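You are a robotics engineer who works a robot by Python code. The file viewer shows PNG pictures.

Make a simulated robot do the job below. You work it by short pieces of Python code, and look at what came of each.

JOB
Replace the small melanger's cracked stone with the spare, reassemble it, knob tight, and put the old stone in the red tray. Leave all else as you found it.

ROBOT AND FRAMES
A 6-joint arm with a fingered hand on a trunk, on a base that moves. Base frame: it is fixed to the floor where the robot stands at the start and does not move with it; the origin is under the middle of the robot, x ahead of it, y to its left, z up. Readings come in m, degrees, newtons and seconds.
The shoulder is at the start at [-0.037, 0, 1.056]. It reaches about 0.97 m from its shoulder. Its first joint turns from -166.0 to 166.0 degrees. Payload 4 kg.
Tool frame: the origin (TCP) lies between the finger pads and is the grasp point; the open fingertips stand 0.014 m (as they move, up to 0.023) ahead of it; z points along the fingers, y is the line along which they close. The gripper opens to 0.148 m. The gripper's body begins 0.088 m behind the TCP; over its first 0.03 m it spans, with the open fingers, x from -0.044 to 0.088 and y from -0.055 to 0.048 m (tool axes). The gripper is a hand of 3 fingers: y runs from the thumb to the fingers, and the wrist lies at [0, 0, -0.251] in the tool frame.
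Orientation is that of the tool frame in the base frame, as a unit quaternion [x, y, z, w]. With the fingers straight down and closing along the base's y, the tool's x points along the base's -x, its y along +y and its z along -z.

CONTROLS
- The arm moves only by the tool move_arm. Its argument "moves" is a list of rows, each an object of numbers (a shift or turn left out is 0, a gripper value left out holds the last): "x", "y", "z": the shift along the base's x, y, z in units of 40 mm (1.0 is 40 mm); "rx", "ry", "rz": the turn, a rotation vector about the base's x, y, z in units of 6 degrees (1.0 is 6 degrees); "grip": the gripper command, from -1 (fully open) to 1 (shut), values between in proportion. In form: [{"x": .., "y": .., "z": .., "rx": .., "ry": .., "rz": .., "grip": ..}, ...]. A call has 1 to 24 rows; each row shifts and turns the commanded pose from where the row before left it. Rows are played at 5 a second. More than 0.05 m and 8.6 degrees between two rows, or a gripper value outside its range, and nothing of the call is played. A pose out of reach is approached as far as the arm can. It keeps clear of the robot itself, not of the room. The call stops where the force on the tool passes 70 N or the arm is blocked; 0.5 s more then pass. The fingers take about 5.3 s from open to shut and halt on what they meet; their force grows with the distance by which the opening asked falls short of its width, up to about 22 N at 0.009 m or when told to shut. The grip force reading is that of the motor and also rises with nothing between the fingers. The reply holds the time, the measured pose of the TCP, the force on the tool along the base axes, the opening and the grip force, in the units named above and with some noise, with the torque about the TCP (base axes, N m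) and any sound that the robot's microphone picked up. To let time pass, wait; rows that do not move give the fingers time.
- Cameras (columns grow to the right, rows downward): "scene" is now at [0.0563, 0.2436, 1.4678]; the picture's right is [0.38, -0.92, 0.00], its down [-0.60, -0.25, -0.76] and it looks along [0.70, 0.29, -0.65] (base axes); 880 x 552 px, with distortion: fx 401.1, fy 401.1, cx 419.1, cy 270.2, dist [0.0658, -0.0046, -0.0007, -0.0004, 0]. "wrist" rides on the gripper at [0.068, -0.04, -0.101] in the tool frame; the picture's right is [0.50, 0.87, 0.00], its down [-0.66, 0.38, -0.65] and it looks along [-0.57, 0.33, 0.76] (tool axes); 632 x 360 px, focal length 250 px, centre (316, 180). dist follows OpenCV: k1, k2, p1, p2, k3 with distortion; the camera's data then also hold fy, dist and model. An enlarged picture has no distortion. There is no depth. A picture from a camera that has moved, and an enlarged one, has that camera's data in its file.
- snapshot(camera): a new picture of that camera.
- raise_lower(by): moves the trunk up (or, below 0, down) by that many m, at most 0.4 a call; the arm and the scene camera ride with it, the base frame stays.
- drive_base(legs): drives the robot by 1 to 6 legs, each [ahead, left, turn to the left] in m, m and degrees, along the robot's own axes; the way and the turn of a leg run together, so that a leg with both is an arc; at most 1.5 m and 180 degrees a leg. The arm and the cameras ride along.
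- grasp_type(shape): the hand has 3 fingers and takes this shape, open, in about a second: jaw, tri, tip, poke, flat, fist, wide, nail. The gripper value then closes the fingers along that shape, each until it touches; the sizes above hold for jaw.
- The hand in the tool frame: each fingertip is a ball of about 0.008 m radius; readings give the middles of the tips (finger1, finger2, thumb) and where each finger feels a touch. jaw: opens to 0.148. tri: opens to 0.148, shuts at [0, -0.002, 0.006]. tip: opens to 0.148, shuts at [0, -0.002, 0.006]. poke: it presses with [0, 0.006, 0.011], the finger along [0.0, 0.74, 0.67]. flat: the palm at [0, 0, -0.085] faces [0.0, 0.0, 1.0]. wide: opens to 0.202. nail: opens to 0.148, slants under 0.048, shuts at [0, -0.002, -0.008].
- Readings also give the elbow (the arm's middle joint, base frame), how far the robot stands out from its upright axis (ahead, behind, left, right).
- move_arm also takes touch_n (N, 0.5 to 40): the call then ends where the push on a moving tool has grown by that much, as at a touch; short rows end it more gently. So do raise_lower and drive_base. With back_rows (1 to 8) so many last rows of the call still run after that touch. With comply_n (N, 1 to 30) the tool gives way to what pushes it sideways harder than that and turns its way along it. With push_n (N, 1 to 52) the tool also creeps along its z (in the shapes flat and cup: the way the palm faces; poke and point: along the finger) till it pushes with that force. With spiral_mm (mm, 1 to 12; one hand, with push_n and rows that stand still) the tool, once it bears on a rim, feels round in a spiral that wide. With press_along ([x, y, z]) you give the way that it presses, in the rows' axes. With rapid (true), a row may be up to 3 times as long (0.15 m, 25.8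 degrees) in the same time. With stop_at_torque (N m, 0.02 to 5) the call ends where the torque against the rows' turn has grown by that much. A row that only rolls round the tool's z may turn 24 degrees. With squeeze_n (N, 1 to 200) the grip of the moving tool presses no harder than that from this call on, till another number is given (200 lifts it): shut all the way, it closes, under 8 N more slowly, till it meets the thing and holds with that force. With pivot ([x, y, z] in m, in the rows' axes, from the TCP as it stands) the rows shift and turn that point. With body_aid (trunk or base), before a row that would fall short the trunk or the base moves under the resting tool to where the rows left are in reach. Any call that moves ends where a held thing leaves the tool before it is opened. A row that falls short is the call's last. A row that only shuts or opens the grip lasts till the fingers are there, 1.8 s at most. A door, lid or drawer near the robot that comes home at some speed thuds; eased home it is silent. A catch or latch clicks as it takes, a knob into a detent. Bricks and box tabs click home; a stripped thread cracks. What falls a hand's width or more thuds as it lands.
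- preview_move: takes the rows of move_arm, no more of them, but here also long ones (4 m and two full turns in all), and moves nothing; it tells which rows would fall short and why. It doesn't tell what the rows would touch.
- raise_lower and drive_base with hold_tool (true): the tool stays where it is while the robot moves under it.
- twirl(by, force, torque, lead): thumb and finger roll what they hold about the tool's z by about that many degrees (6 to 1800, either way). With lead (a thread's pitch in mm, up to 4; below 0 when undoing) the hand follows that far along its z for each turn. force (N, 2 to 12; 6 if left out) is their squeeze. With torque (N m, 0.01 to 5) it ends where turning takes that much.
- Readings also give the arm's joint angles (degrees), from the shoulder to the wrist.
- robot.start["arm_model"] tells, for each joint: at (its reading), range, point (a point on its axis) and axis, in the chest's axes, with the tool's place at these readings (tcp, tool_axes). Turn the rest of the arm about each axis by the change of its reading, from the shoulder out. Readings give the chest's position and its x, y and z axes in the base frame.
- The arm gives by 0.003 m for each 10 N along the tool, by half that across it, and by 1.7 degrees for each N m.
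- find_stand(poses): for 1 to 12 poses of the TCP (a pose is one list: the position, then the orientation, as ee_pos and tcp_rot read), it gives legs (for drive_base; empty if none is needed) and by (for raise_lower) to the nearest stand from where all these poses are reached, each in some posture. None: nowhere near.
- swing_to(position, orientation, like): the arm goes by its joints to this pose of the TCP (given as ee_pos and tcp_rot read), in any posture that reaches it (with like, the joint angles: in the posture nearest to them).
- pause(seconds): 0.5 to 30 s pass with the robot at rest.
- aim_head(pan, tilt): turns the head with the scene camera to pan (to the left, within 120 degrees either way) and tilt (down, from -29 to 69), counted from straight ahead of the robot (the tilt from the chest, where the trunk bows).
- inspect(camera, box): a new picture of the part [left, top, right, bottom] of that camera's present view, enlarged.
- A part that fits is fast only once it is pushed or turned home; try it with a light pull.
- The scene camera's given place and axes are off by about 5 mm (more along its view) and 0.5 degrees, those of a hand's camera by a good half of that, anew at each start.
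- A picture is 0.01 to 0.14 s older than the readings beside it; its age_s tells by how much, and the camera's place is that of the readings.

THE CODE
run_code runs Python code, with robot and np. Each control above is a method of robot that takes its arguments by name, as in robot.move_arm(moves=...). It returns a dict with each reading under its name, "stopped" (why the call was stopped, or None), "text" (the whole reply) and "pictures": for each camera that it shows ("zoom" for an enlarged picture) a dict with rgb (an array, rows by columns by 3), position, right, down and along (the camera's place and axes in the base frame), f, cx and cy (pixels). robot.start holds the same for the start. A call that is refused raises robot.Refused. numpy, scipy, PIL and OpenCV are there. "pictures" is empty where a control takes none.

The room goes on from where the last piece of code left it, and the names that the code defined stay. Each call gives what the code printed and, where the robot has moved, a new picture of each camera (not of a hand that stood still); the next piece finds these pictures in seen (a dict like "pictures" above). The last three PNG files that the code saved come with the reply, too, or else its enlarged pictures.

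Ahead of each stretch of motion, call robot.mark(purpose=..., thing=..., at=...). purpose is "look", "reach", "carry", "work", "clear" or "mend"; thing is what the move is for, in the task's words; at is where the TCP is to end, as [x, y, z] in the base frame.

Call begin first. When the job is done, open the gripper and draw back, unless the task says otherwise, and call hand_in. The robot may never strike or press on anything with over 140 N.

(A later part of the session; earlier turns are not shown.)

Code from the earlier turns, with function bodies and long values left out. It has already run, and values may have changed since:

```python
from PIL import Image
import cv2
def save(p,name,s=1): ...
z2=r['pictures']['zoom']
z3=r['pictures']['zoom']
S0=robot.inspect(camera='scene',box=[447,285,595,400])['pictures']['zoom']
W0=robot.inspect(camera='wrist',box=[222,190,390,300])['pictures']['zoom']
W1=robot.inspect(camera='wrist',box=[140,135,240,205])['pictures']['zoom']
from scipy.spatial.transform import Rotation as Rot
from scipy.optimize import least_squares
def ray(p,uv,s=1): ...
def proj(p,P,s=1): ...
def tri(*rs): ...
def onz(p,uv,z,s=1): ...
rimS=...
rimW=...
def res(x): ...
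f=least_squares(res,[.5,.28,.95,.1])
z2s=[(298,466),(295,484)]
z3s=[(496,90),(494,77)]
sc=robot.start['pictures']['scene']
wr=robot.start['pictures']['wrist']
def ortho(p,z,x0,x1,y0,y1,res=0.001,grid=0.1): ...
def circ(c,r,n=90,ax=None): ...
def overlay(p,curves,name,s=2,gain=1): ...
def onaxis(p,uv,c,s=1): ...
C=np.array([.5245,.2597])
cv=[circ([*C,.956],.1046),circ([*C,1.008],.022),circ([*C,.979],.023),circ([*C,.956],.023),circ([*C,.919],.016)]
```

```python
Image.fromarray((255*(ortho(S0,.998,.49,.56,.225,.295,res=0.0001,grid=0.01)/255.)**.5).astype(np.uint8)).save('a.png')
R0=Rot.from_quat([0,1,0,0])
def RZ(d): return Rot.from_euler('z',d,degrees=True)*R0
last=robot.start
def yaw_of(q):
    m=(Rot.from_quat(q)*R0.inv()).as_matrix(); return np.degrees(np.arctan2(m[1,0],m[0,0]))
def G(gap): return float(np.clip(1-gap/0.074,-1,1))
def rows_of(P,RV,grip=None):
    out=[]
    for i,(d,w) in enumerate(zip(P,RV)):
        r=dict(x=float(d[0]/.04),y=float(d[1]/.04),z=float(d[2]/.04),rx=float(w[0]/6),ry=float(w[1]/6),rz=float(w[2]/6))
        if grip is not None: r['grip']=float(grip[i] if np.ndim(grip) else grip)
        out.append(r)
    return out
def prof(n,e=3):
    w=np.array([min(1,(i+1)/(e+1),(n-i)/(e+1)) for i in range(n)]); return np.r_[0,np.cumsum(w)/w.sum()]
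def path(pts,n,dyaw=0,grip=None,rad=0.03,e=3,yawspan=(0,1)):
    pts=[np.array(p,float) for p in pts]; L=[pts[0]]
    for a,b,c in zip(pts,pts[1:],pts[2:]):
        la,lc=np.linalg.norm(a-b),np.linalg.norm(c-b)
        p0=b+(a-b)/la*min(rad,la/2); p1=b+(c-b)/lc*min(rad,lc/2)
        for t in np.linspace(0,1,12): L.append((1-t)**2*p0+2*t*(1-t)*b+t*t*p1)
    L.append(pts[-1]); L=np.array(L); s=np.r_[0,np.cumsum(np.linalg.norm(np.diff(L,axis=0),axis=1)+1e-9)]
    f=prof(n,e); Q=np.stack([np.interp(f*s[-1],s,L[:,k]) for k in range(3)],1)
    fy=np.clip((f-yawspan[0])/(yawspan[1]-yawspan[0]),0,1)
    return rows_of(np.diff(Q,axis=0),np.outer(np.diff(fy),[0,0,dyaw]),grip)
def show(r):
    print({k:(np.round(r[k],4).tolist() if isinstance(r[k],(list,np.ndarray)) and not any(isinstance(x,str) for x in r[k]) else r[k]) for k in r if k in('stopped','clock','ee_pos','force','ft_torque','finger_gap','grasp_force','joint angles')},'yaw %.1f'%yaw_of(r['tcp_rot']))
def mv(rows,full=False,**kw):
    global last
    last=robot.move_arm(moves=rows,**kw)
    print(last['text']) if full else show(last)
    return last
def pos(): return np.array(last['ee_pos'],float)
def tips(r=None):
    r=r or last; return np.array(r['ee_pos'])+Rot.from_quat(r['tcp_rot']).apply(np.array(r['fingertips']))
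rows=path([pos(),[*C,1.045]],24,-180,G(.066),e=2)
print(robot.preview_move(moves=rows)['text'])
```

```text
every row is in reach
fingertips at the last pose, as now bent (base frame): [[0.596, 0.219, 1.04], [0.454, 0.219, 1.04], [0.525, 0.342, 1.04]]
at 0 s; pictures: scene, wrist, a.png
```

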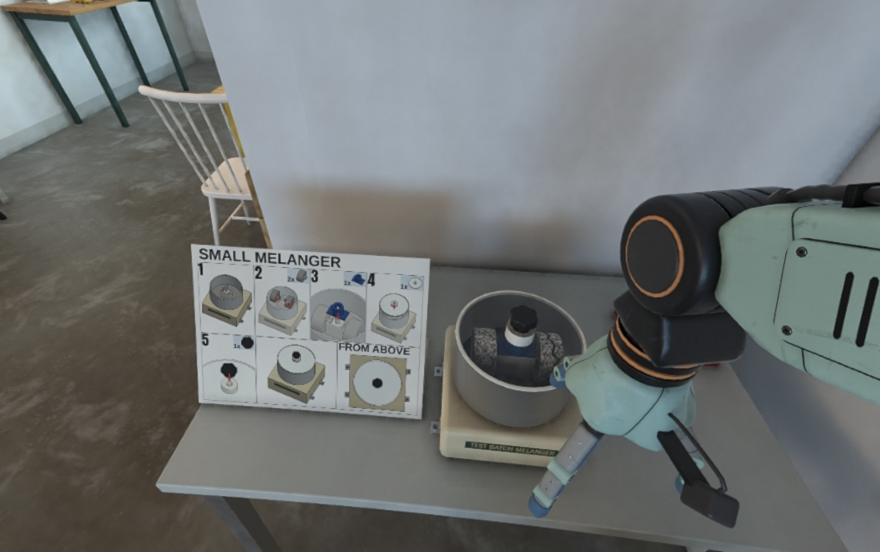

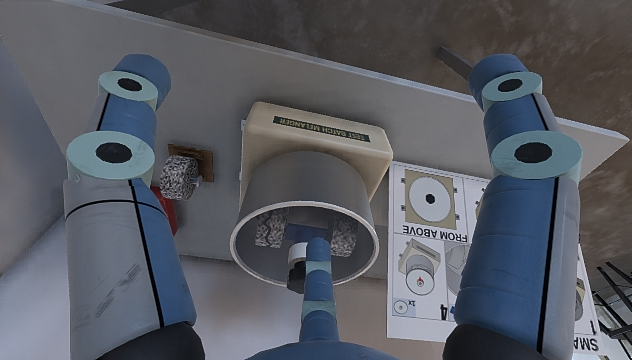

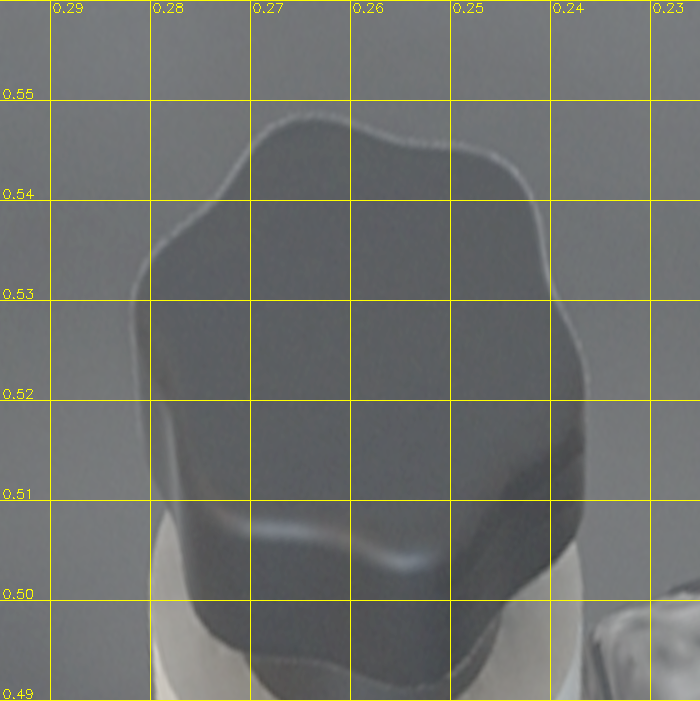

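```python
robot.mark(purpose='reach',thing='knob',at=[float(C[0]),float(C[1]),0.996])
mv(path([pos(),[*C,1.057],[*C,1.03]],22,-163.5,G(.064),e=2),full=True)
S1=robot.inspect(camera='scene',box=[440,230,620,400])['pictures']['zoom']; save(S1,'a.png',2)
W2=robot.inspect(camera='wrist',box=[140,60,500,330])['pictures']['zoom']; save(W2,'b.png',2.5)
S2=robot.inspect(camera='scene',box=[590,300,760,440])['pictures']['zoom']; save(S2,'c.png',2)
```

```text
clock: 4.8
ee_pos: [0.5253, 0.2593, 1.0292]
tcp_rot: [0.99, 0.142, -0.001, 0.001]
force: [0.1, 0.0, -0.5]
ft_torque: [0.01, 0.02, 0.01]
finger_gap: 0.0628
grasp_force: 0.1
shape: jaw
fingertips: [[0.0342, 0.0203, 0.0056], [-0.0342, 0.0205, 0.0058], [0.0004, -0.04, 0.0063]]
joint angles: [-26.8, 31.6, 0.0, 61.5, -4.7, 78.1, 101.1]
elbow: [0.2185, 0.1036, 1.3166]
joints allow a turn about the tool's z of: [70.0, -270.0]
trunk travel left (down, up): [-0.208, 0.109]
robot x, y, heading: [-0.0001, 0.0017, 0.3]
stands out: [0.605, 0.307, 0.367, 0.26]
chest position: [-0.0658, 0.001, 1.0605]
chest axes: [[0.9844, 0.0, -0.1758], [0.0, 1.0, 0.0], [0.1758, 0.0, 0.9844]]
head pan, tilt: [22.6, 40.6]
at 5 s; pictures: scene, wrist, a.png, b.png, c.png
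```

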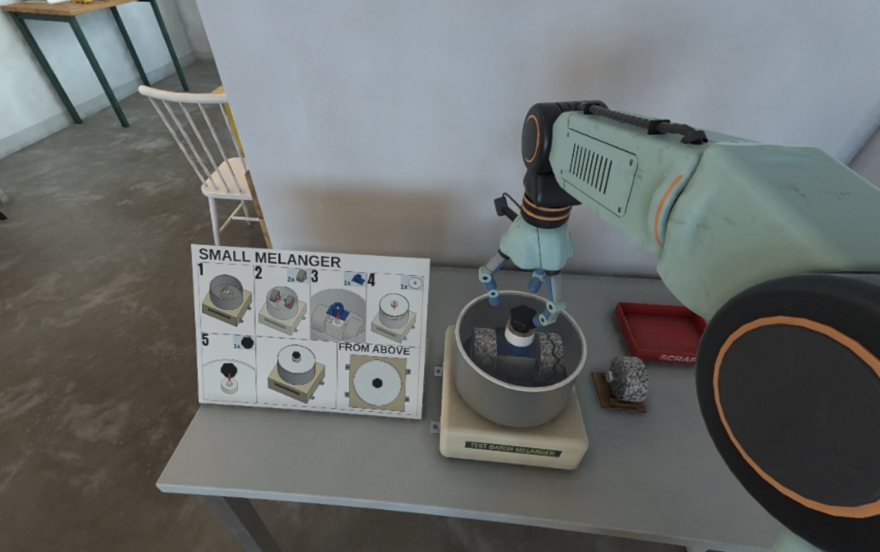

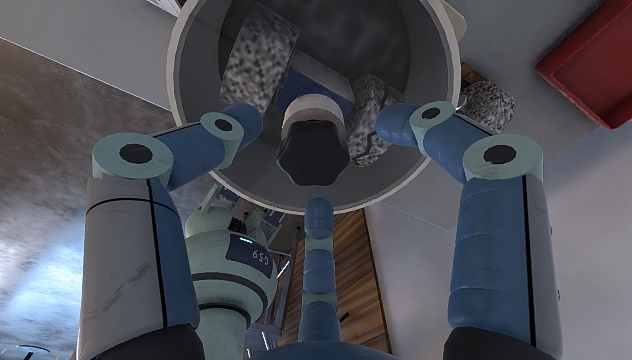

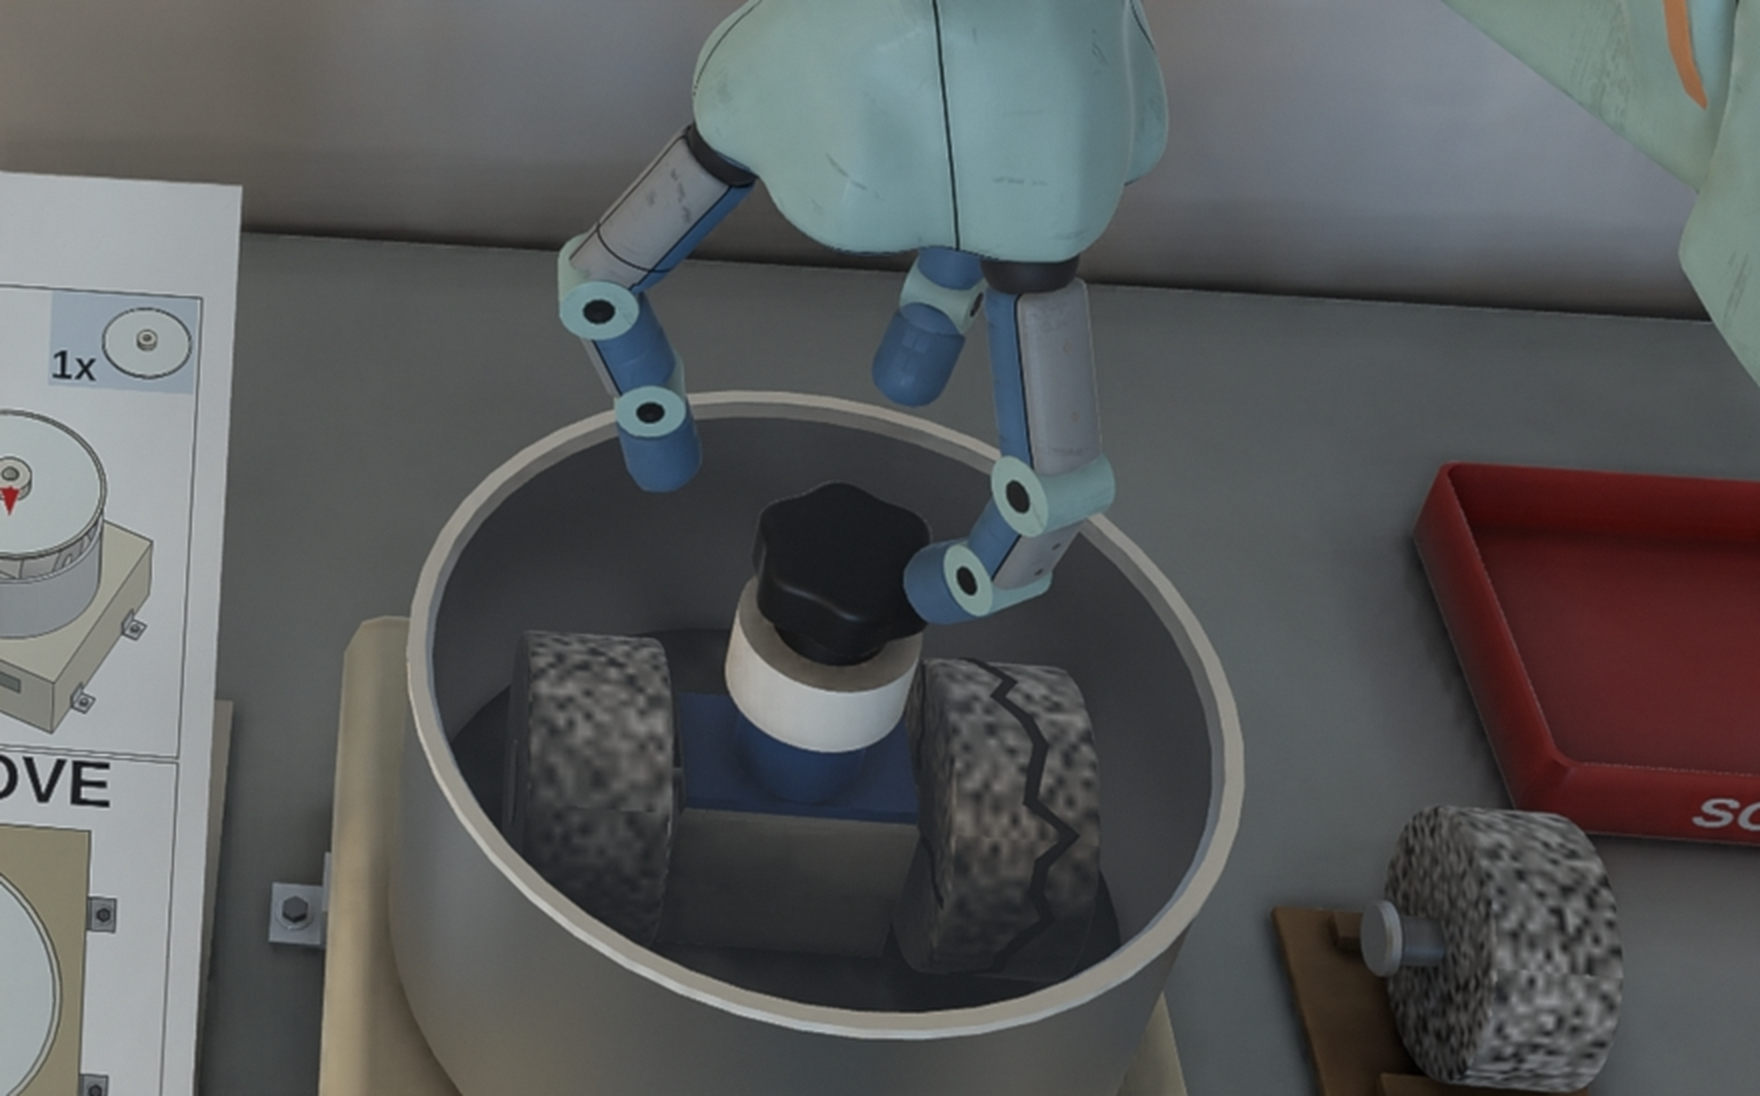

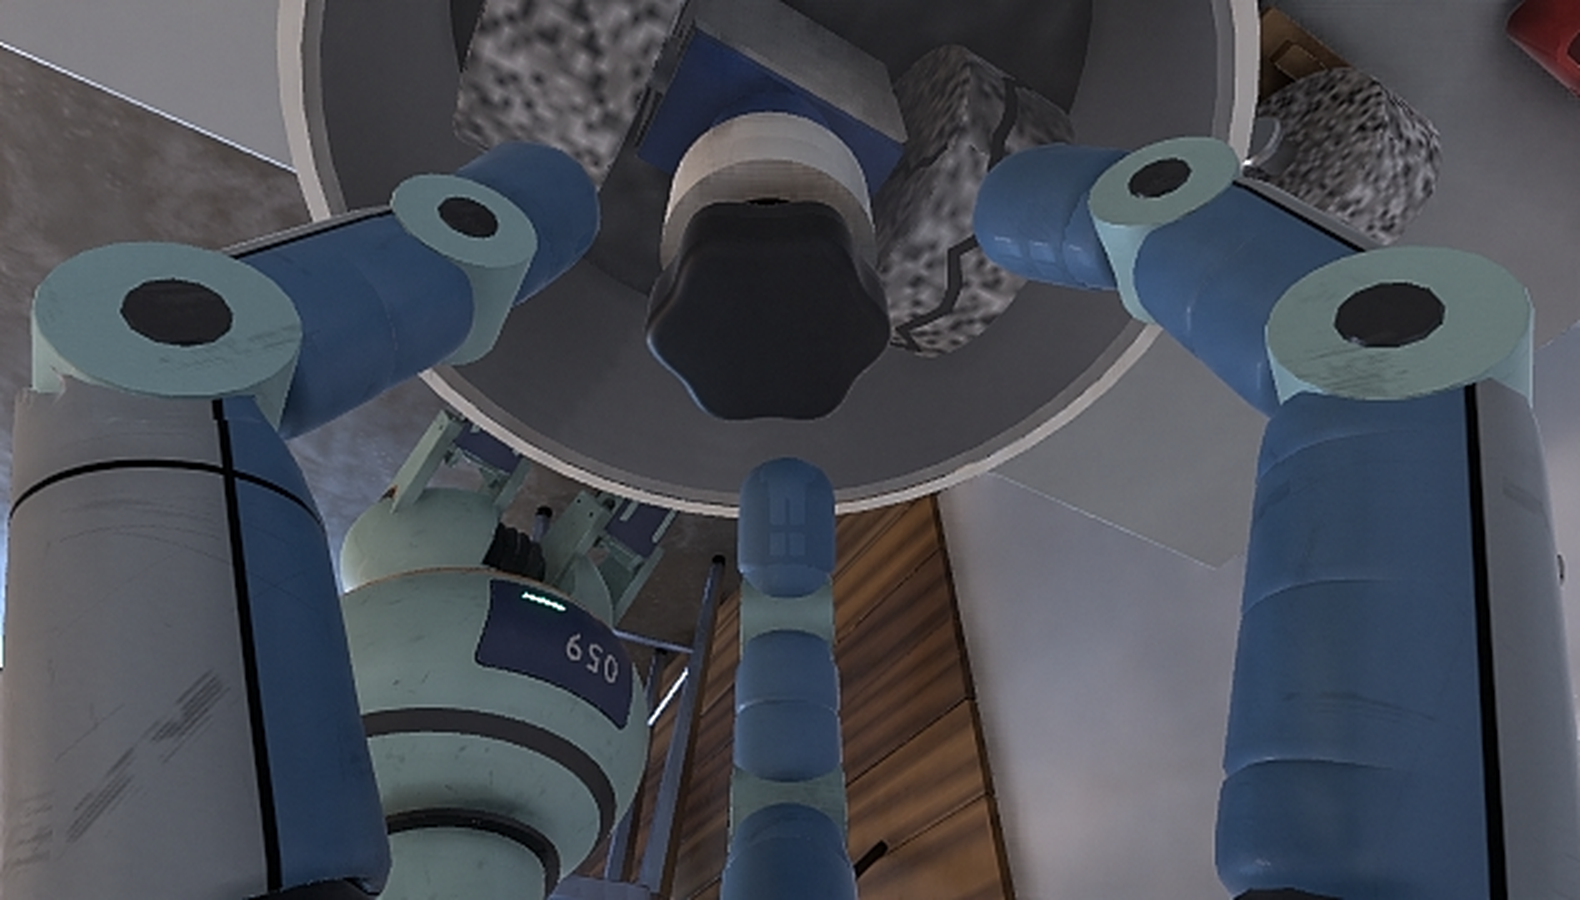

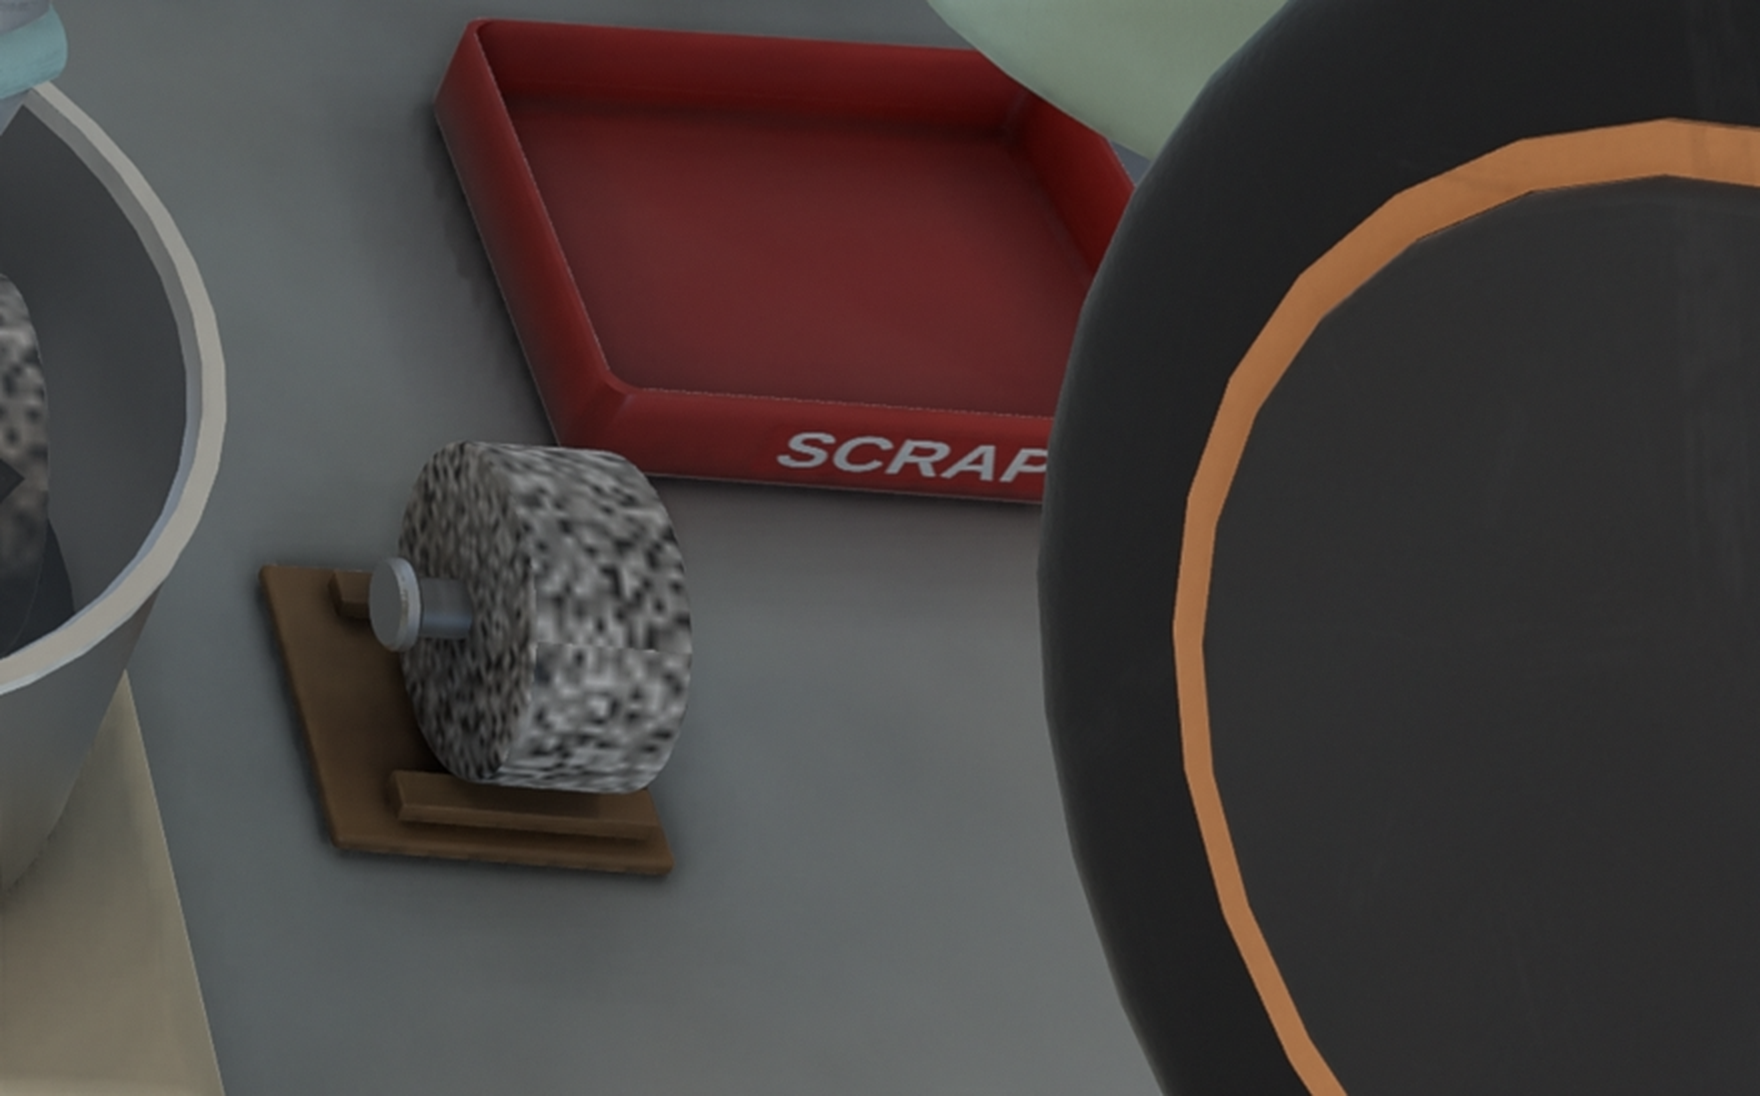

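```python
h1=last
print('knob',*tri(ray(S0,(912,283),2),ray(W2,(768,337),2.5)))
print('keeper far-left top',*tri(ray(S0,(664,501),2),ray(W2,(697,33),2.5)))
print('keeper far-right top',*tri(ray(W0,(615,405),2.5),ray(W2,(905,148),2.5)))
print('keeper near-left top',*tri(ray(S0,(671,655),2),ray(W0,(966,335),2.5),ray(W2,(637,155),2.5)))
def totool(r,P): return Rot.from_quat(r['tcp_rot']).inv().apply(np.array(P)-r['ee_pos'])
def onplane(p,uv,P0,n,s=1):
    o,d=ray(p,uv,s); return o+d*((np.array(P0)-o)@n)/(d@n)
Rm=Rot.from_quat(h1['tcp_rot']).as_matrix()
for uv,w in [((177,312),.0105),((467,216),.0095)]: print('W',totool(h1,onplane(W2,uv,pos()+w*Rm[:,0],Rm[:,0],2.5)))
n1=Rm@np.array([.5,-.866,0])
for uv,w in [((1389,313),.0105),((1159,177),.0095)]:
    q=totool(h1,onplane(W2,uv,pos()+w*n1,n1,2.5)); print('W f1',q@[.866,.5,0],q[2])
def ball(p,c,r):
    d=c-p['position']; d/=np.linalg.norm(d); return circ(c,r,ax=d)
overlay(S1,[ball(S1,t,.008) for t in tips()],'a.png')
overlay(W2,[ball(W2,t,.008) for t in tips()]+[circ([*C,.998],.0225),circ([*C,.954],.1046),circ([*C,.950],.023),circ([*C,.972],.023)],'b.png',s=2.5)
print('spare head',*tri(ray(S2,(388,604),2),ray(W1,(738,473),2)))
print('seam in',*tri(ray(S2,(536,643),2),ray(W1,(556,441),2)))
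print('seam out',*tri(ray(S2,(692,653),2),ray(W1,(335,408),2)))
for a,b in [((262,568),(874,489)),((336,845),(860,172)),((673,868),(405,95))]: print('cradle',*tri(ray(S2,a,2),ray(W1,b,2)))
for uv in [(435,108),(565,465),(1040,502),(1005,130)]: print('tray',onz(S2,uv,.752,2))
```

```text
knob [0.5175 0.2565 1.0091] [0.0032, 0.0032]
keeper far-left top [0.5245 0.2883 0.9309] [0.0041, 0.0041]
keeper far-right top [0.5415 0.2304 0.9291] [0.0013, 0.0013]
keeper near-left top [0.4918 0.2783 0.9287] [0.0045, 0.0012, 0.004]
W [ 0.0105 -0.0617 -0.0433]
W [ 0.0095 -0.0465 -0.0116]
W f1 0.06293886918255168 -0.04451800895459889
W f1 0.0560140352208405 -0.011475812119932285
spare head [0.6529 0.0774 0.7691] [0.0016, 0.0016]
seam in [0.6284 0.0504 0.8004] [0.0019, 0.0019]
seam out [0.6377 0.0156 0.8028] [0.0024, 0.0024]
cradle [0.6888 0.1004 0.7257] [0.0013, 0.0013]
cradle [0.6162 0.0732 0.7131] [0.0004, 0.0004]
cradle [ 0.652  -0.0132  0.7026] [0.0022, 0.0022]
tray [0.8612 0.0722 0.752 ]
tray [0.7324 0.0325 0.752 ]
tray [ 0.7688 -0.0868  0.752 ]
tray [ 0.9181 -0.0883  0.752 ]
at 5 s; pictures: a.png, b.png
```

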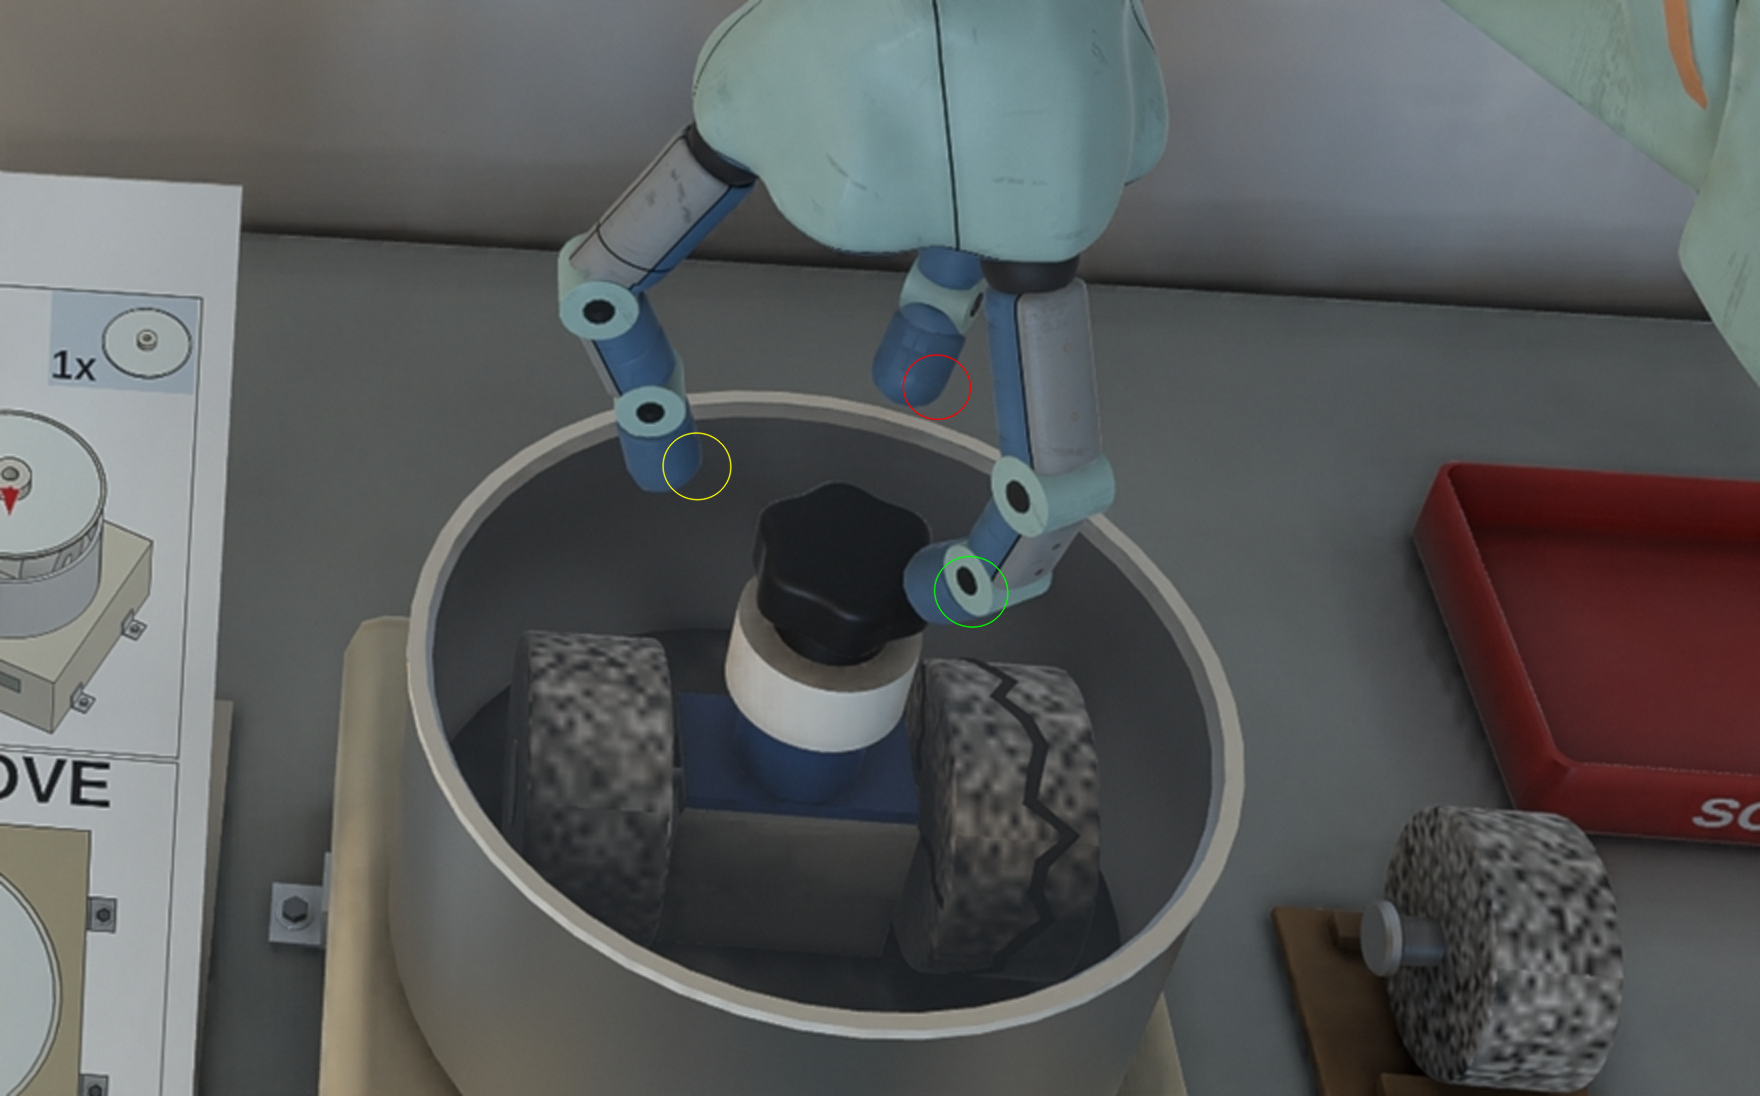

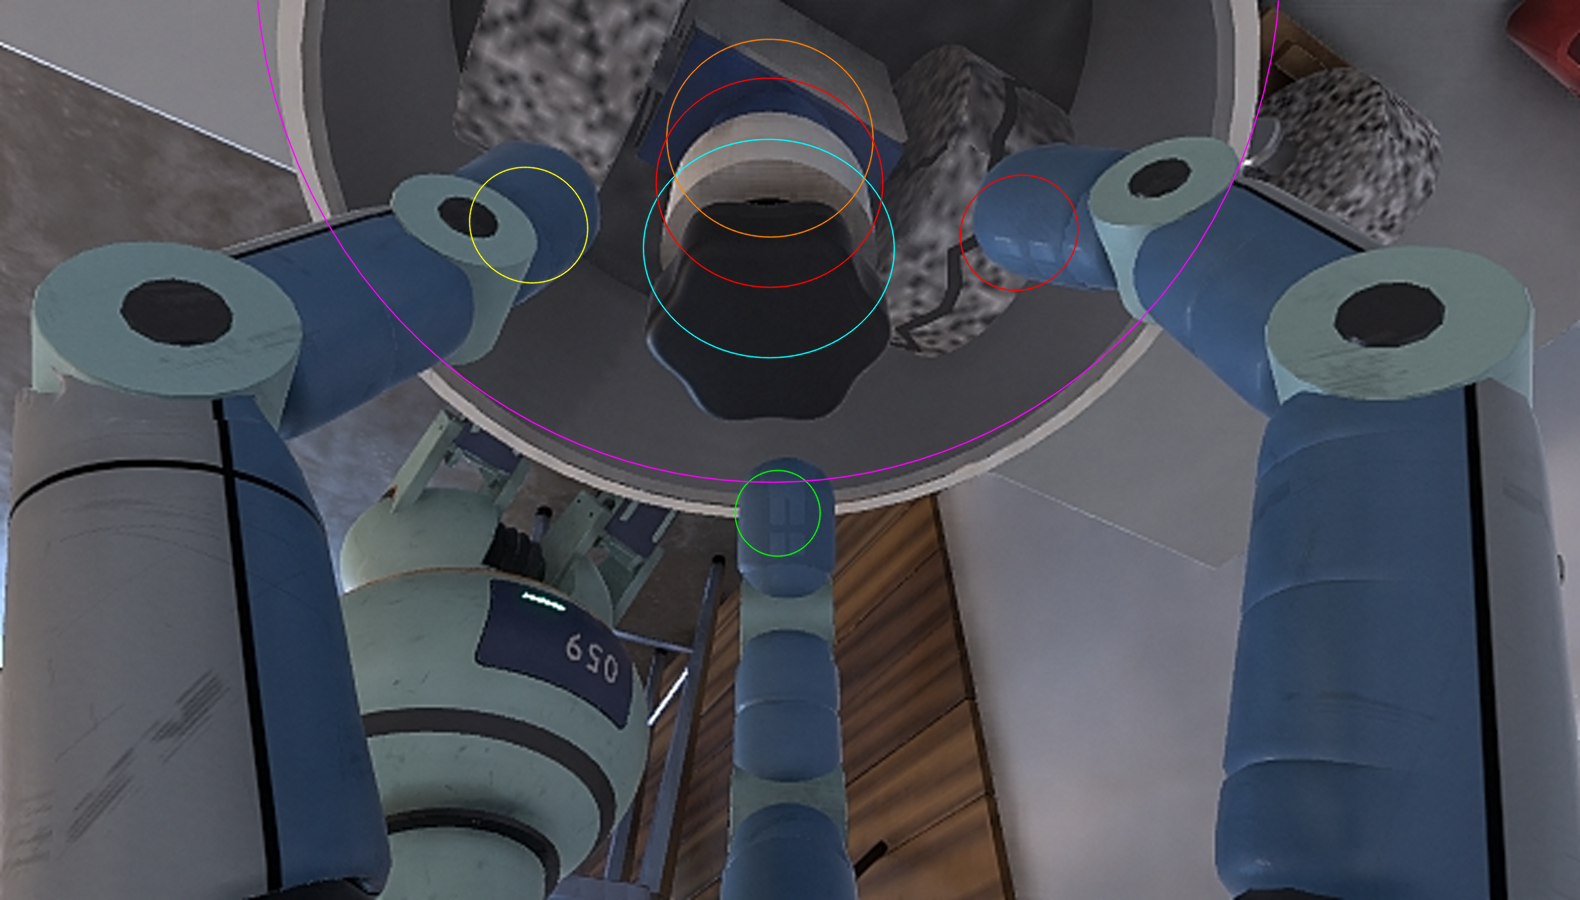

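```python
h0=robot.start
for p in (S0,S1,S2,sc,z2): p['cam']='s'
for p in (W0,W1,W2,wr,z3): p['cam']='w'
CAL={'s':np.zeros(6),'w':np.zeros(6)}
def cor(p,cal=None):
    c=(cal or CAL)[p['cam']]
    M=np.stack([p['right'],p['down'],p['along']],1); M2=M@Rot.from_rotvec(c[3:]).as_matrix()
    q=dict(p); q['position']=p['position']+M@c[:3]; q['right'],q['down'],q['along']=M2.T
    return q
def zoom(cam,box):
    p=robot.inspect(camera=cam,box=[int(b) for b in box])['pictures']['zoom']; p['cam']=cam[0]; return p
KN=[]  # known points
for t,a,b in zip(tips(h1),[(911,369),(942,585),(662,455)],[(1036,210),(787,503),(538,205)]):
    KN+= [(S1,a,2,t,.001),(W2,b,2.5,t,.0008)]
PT={'knob':[(S0,(912,283),2),(W2,(768,337),2.5)],
'kfl':[(S0,(664,501),2),(W2,(697,33),2.5)],
'kfr':[(W0,(615,405),2.5),(W2,(905,148),2.5)],
'knl':[(S0,(671,655),2),(W0,(966,335),2.5),(W2,(637,155),2.5)],
'knr':[(S0,(1018,680),2),(W0,(641,290),2.5)],
'c1':[(S0,(1255,710),2),(W0,(433,264),2.5)],
'c2':[(S0,(1175,662),2),(W0,(510,316),2.5),(W2,(893,331),2.5)],
'c3':[(S0,(1209,575),2),(W0,(450,390),2.5),(W2,(955,312),2.5)],
'head':[(S2,(388,604),2),(W1,(738,473),2)],
'seam_in':[(S2,(536,643),2),(W1,(556,441),2)],
'seam_out':[(S2,(692,653),2),(W1,(335,408),2)],
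'cr1':[(S2,(262,568),2),(W1,(874,489),2)],'cr2':[(S2,(336,845),2),(W1,(860,172),2)],'cr3':[(S2,(673,868),2),(W1,(405,95),2)],
'tc':[(sc,(157,484),1),(wr,(630,139),1)],'card':[(z2,(170,404),1),(z3,(533,122),1)]}
def perp(p,uv,s,P,cal):
    q=cor(p,cal); o,d=ray(q,uv,s); e=(P-o)-d*((P-o)@d)
    a=np.cross(q['down'],d); a/=np.linalg.norm(a); return np.array([e@a,e@np.cross(d,a)])
def BA(extra=None):
    names=list(PT); X0=[tri(*[ray(cor(p),uv,s) for p,uv,s in PT[n]])[0] for n in names]
    def fun(x):
        cal={'s':x[:6],'w':x[6:12]}; P=dict(zip(names,x[12:].reshape(-1,3)))
        o=[x[:6]/[.004,.004,.007,.007,.007,.007],x[6:12]/[.0025,.0025,.004,.004,.004,.004]]
        for p,uv,s,t,sg in KN: o.append(perp(p,uv,s,t,cal)/sg)
        for n in names:
            for p,uv,s in PT[n]: o.append(perp(p,uv,s,P[n],cal)/(.003 if s==1 else .0008))
        if extra: o.append(extra(P))
        return np.concatenate(o)
    f=least_squares(fun,np.r_[CAL['s'],CAL['w'],np.ravel(X0)],loss='soft_l1')
    CAL['s']=f.x[:6];CAL['w']=f.x[6:12]
    print(CAL,'rms',np.sqrt(np.mean(f.fun**2)),'max',np.abs(f.fun).max())
    return dict(zip(names,f.x[12:].reshape(-1,3)))
ex=lambda P:np.array([P['cr1'][2]-P['cr2'][2],P['cr3'][2]-P['cr2'][2],P['kfl'][2]-P['knl'][2],P['kfr'][2]-P['knl'][2],P['knr'][2]-P['knl'][2],P['seam_in'][2]-P['seam_out'][2],(P['cr2'][2]-P['tc'][2]-.004)/4,*(P['knob'][:2]-(P['kfl']+P['kfr']+P['knl']+P['knr'])[:2]/4)/2])/.0005
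P=BA(ex)
for n in P: print(n,P[n])
```

```text
{'s': array([ 0.0044,  0.0006,  0.0082, -0.0042,  0.0074,  0.001 ]), 'w': array([-0.0018,  0.0023,  0.002 ,  0.0003, -0.0002, -0.0006])} rms 0.34609196331876796 max 1.2381117973039486
knob [0.5146 0.252  1.0091]
kfl [0.5221 0.2838 0.9323]
kfr [0.5394 0.2296 0.9323]
knl [0.4899 0.2745 0.9323]
knr [0.5071 0.2192 0.9323]
c1 [0.5074 0.1824 0.942 ]
c2 [0.5079 0.1969 0.9467]
c3 [0.5249 0.1942 0.9514]
head [0.6209 0.0796 0.8042]
seam_in [0.5982 0.0547 0.8332]
seam_out [0.609  0.0217 0.8332]
cr1 [0.6552 0.1005 0.7628]
cr2 [0.5786 0.0774 0.7628]
cr3 [0.6032 0.0018 0.7627]
tc [0.167  0.7377 0.7587]
card [0.418  0.3789 0.7759]
at 5 s; pictures: none, as the robot has not moved
```

```python
C=np.array([.5146,.2519]); YAW=17.2
U=np.array([np.cos(np.radians(YAW)),np.sin(np.radians(YAW)),0]); V=np.array([-U[1],U[0],0]); Z=np.array([0,0,1.])
def M(u,v,z): return np.array([*C,0])+u*U+v*V+z*Z
def toM(P): P=np.array(P)-[*C,0]; return np.stack([P@U,P@V,P@Z],-1)
for n,uv in [('hub top',(886,398)),('hub bot',(869,483)),('boss bot',(841,585))]: print(n,onaxis(cor(S0),uv,C,2))
cv=[circ([*C,.9665],.1),circ([*C,1.009],.0215),circ([*C,.994],.0215),circ([*C,.983],.022),circ([*C,.962],.022),circ([*C,.9323],.015),circ([*C,.983],.014),circ([*C,.9665],.095),
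 circ(M(0,-.031,.9195),.032,ax=V),circ(M(0,-.065,.9195),.032,ax=V),circ(M(0,.031,.9195),.032,ax=V),circ(M(0,.065,.9195),.032,ax=V)]
overlay(cor(S0),cv,'a.png',gain=1.5); overlay(cor(W2),cv,'b.png',2.5,gain=1.5); overlay(cor(W0),cv,'c.png',2.5,gain=1.5)
```

```text
hub top (array([0.5146, 0.2517, 0.9817]), [0.0002, 0.0002])
hub bot (array([0.5146, 0.2514, 0.9605]), [0.0005, 0.0005])
boss bot (array([0.5146, 0.2515, 0.9333]), [0.0004, 0.0004])
at 5 s; pictures: a.png, b.png, c.png
```

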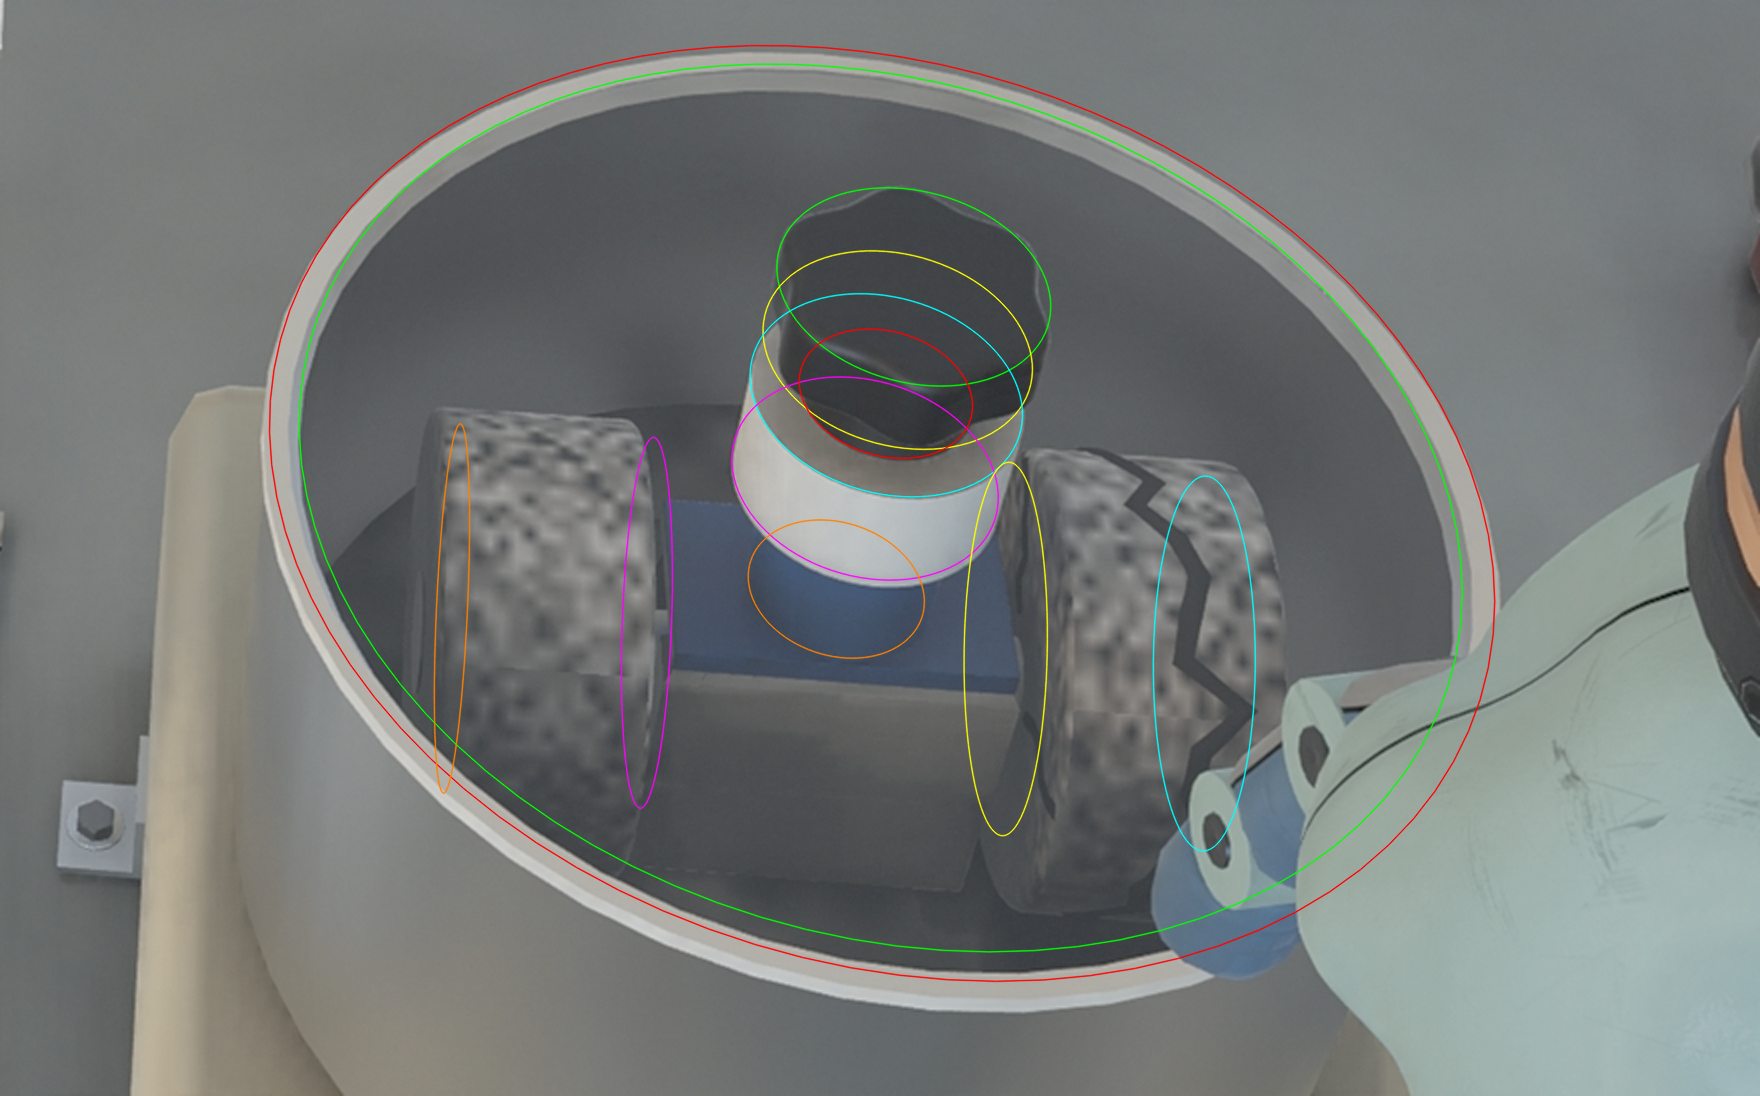

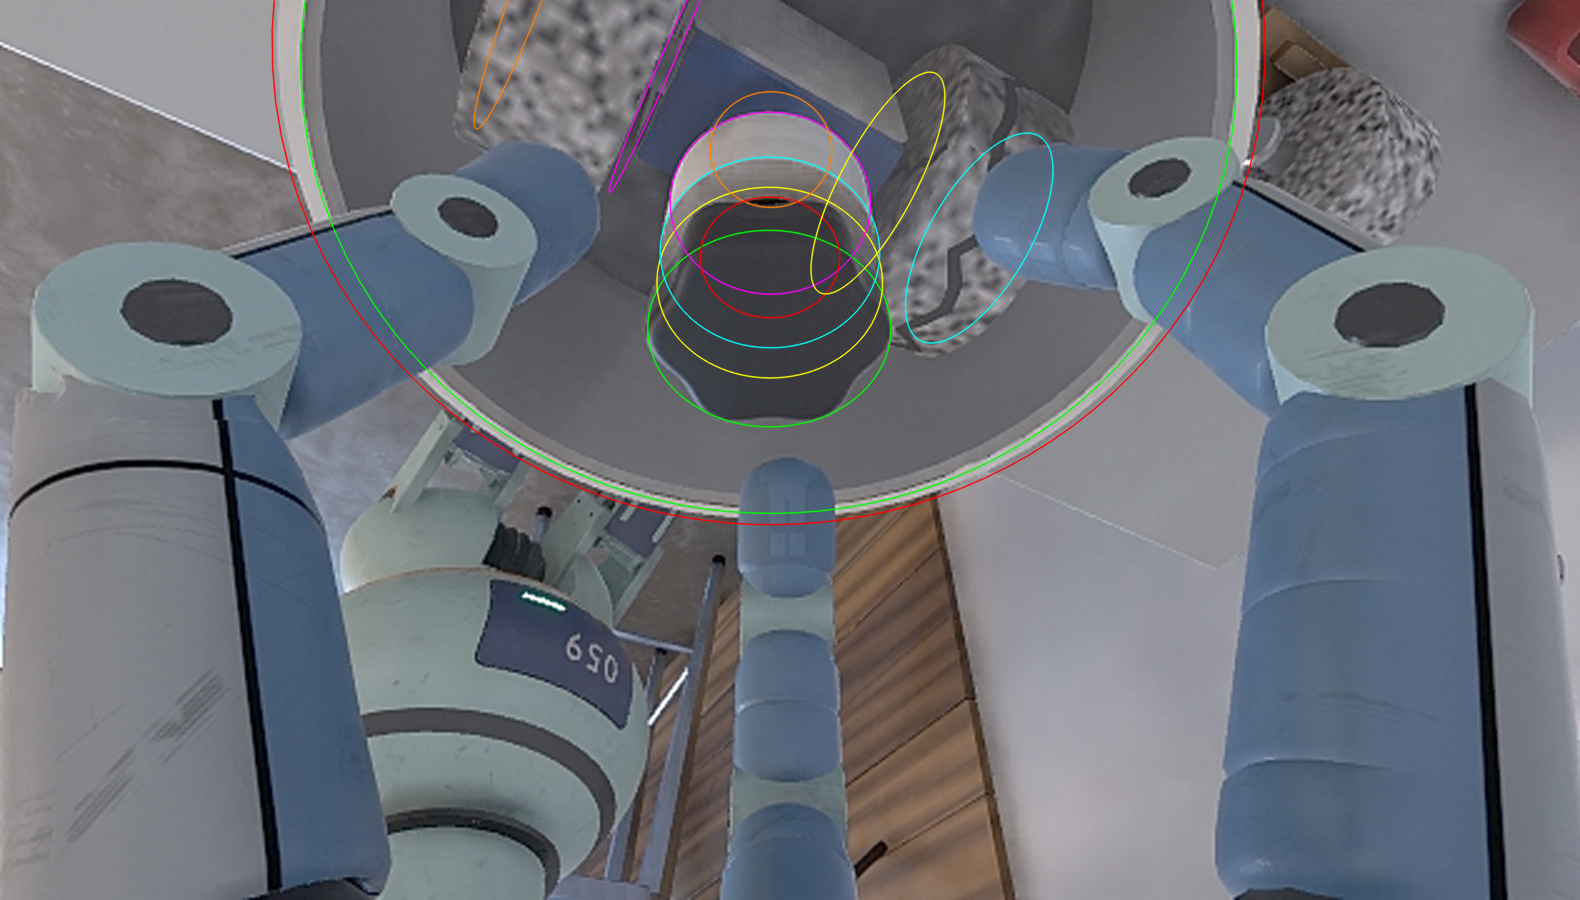

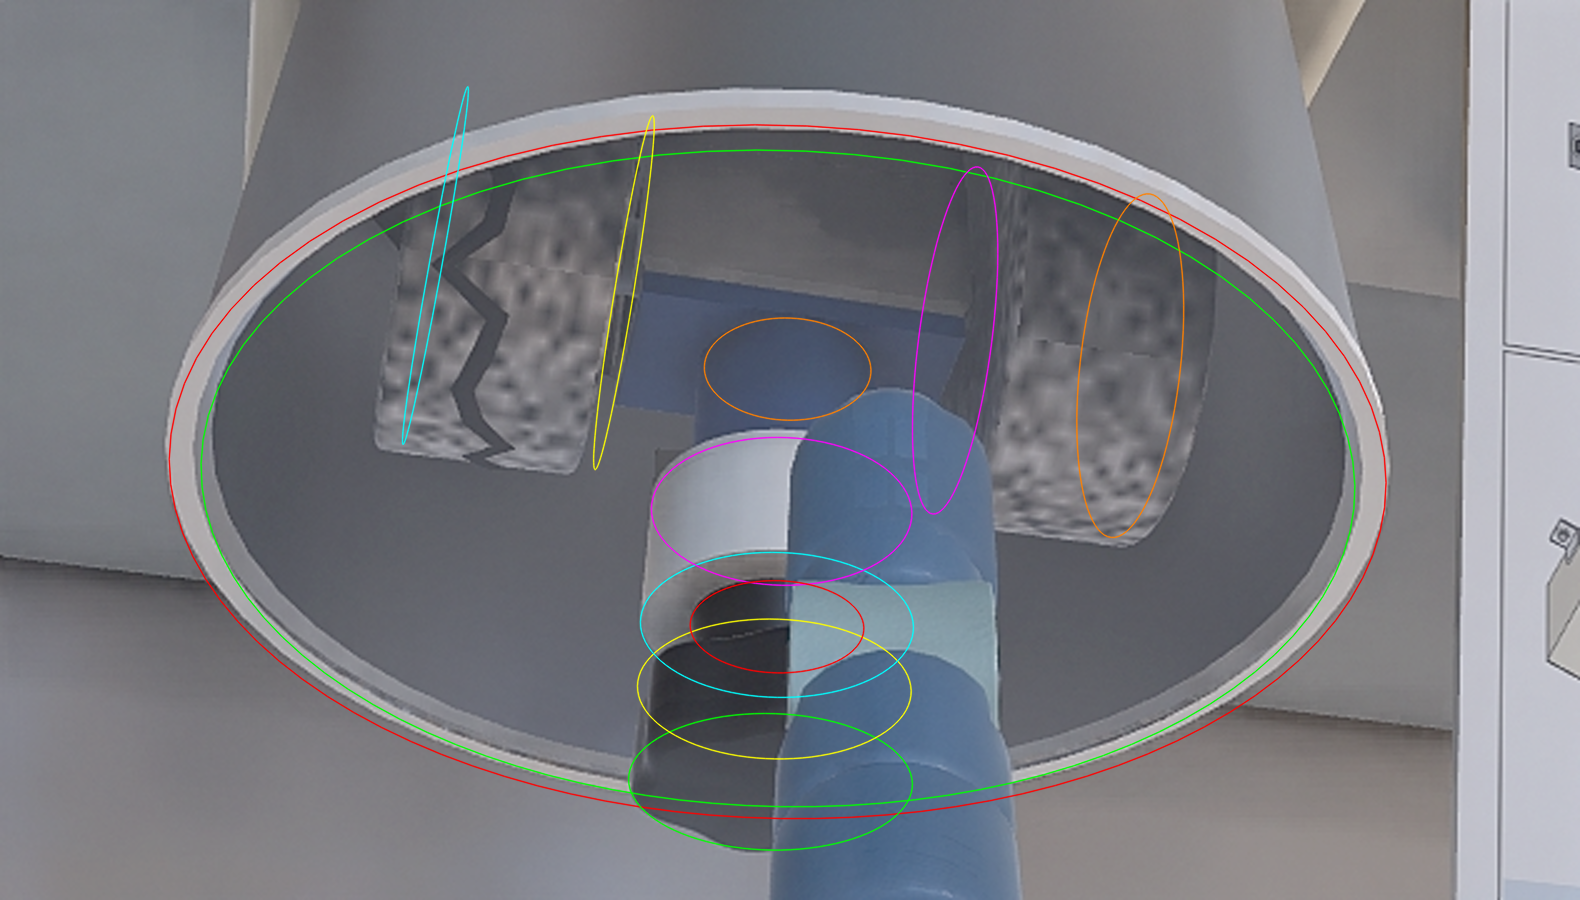

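```python
robot.mark(purpose='reach',thing='knob',at=[float(C[0]),float(C[1]),1.007])
rows=path([pos(),[*C,1.025],[*C,1.007]],5,0.5,[G(.064)]*3+[G(.056),G(.05)],e=1)+[{'grip':1}]
mv(rows,full=True,squeeze_n=20)
def cfit(T):
    A=np.c_[2*T[:,:2],np.ones(3)]; x=np.linalg.solve(A,(T[:,:2]**2).sum(1)); return x[:2],np.sqrt(x[2]+x[:2]@x[:2])
print(cfit(tips()))
```

```text
clock: 7.8
ee_pos: [0.5132, 0.2527, 1.0074]
tcp_rot: [0.989, 0.148, 0.0, 0.001]
force: [-0.7, 2.5, 0.2]
ft_torque: [0.03, 0.05, -0.03]
finger_gap: 0.0387
grasp_force: 19.9
shape: jaw
fingertips: [[0.0224, 0.0138, 0.0052], [-0.0219, 0.0131, 0.0054], [0.0002, -0.0257, 0.0048]]
touch: [[0.0173, 0.0112, 0.0045], [-0.0175, 0.0104, 0.0051], [-0.0002, -0.0228, 0.0054]]
joint angles: [-26.5, 29.7, 0.0, 68.4, -4.8, 73.0, 100.6]
elbow: [0.2113, 0.0995, 1.3237]
joints allow a turn about the tool's z of: [70.0, -270.0]
trunk travel left (down, up): [-0.208, 0.109]
robot x, y, heading: [-0.0001, 0.0017, 0.3]
stands out: [0.593, 0.307, 0.367, 0.26]
chest position: [-0.0658, 0.0013, 1.0605]
chest axes: [[0.9844, 0.0, -0.1759], [-0.0001, 1.0, -0.0003], [0.1759, 0.0003, 0.9844]]
head pan, tilt: [22.6, 40.6]
(array([0.5137, 0.2527]), np.float64(0.025843830324561598))
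at 8 s; pictures: scene, wrist
```

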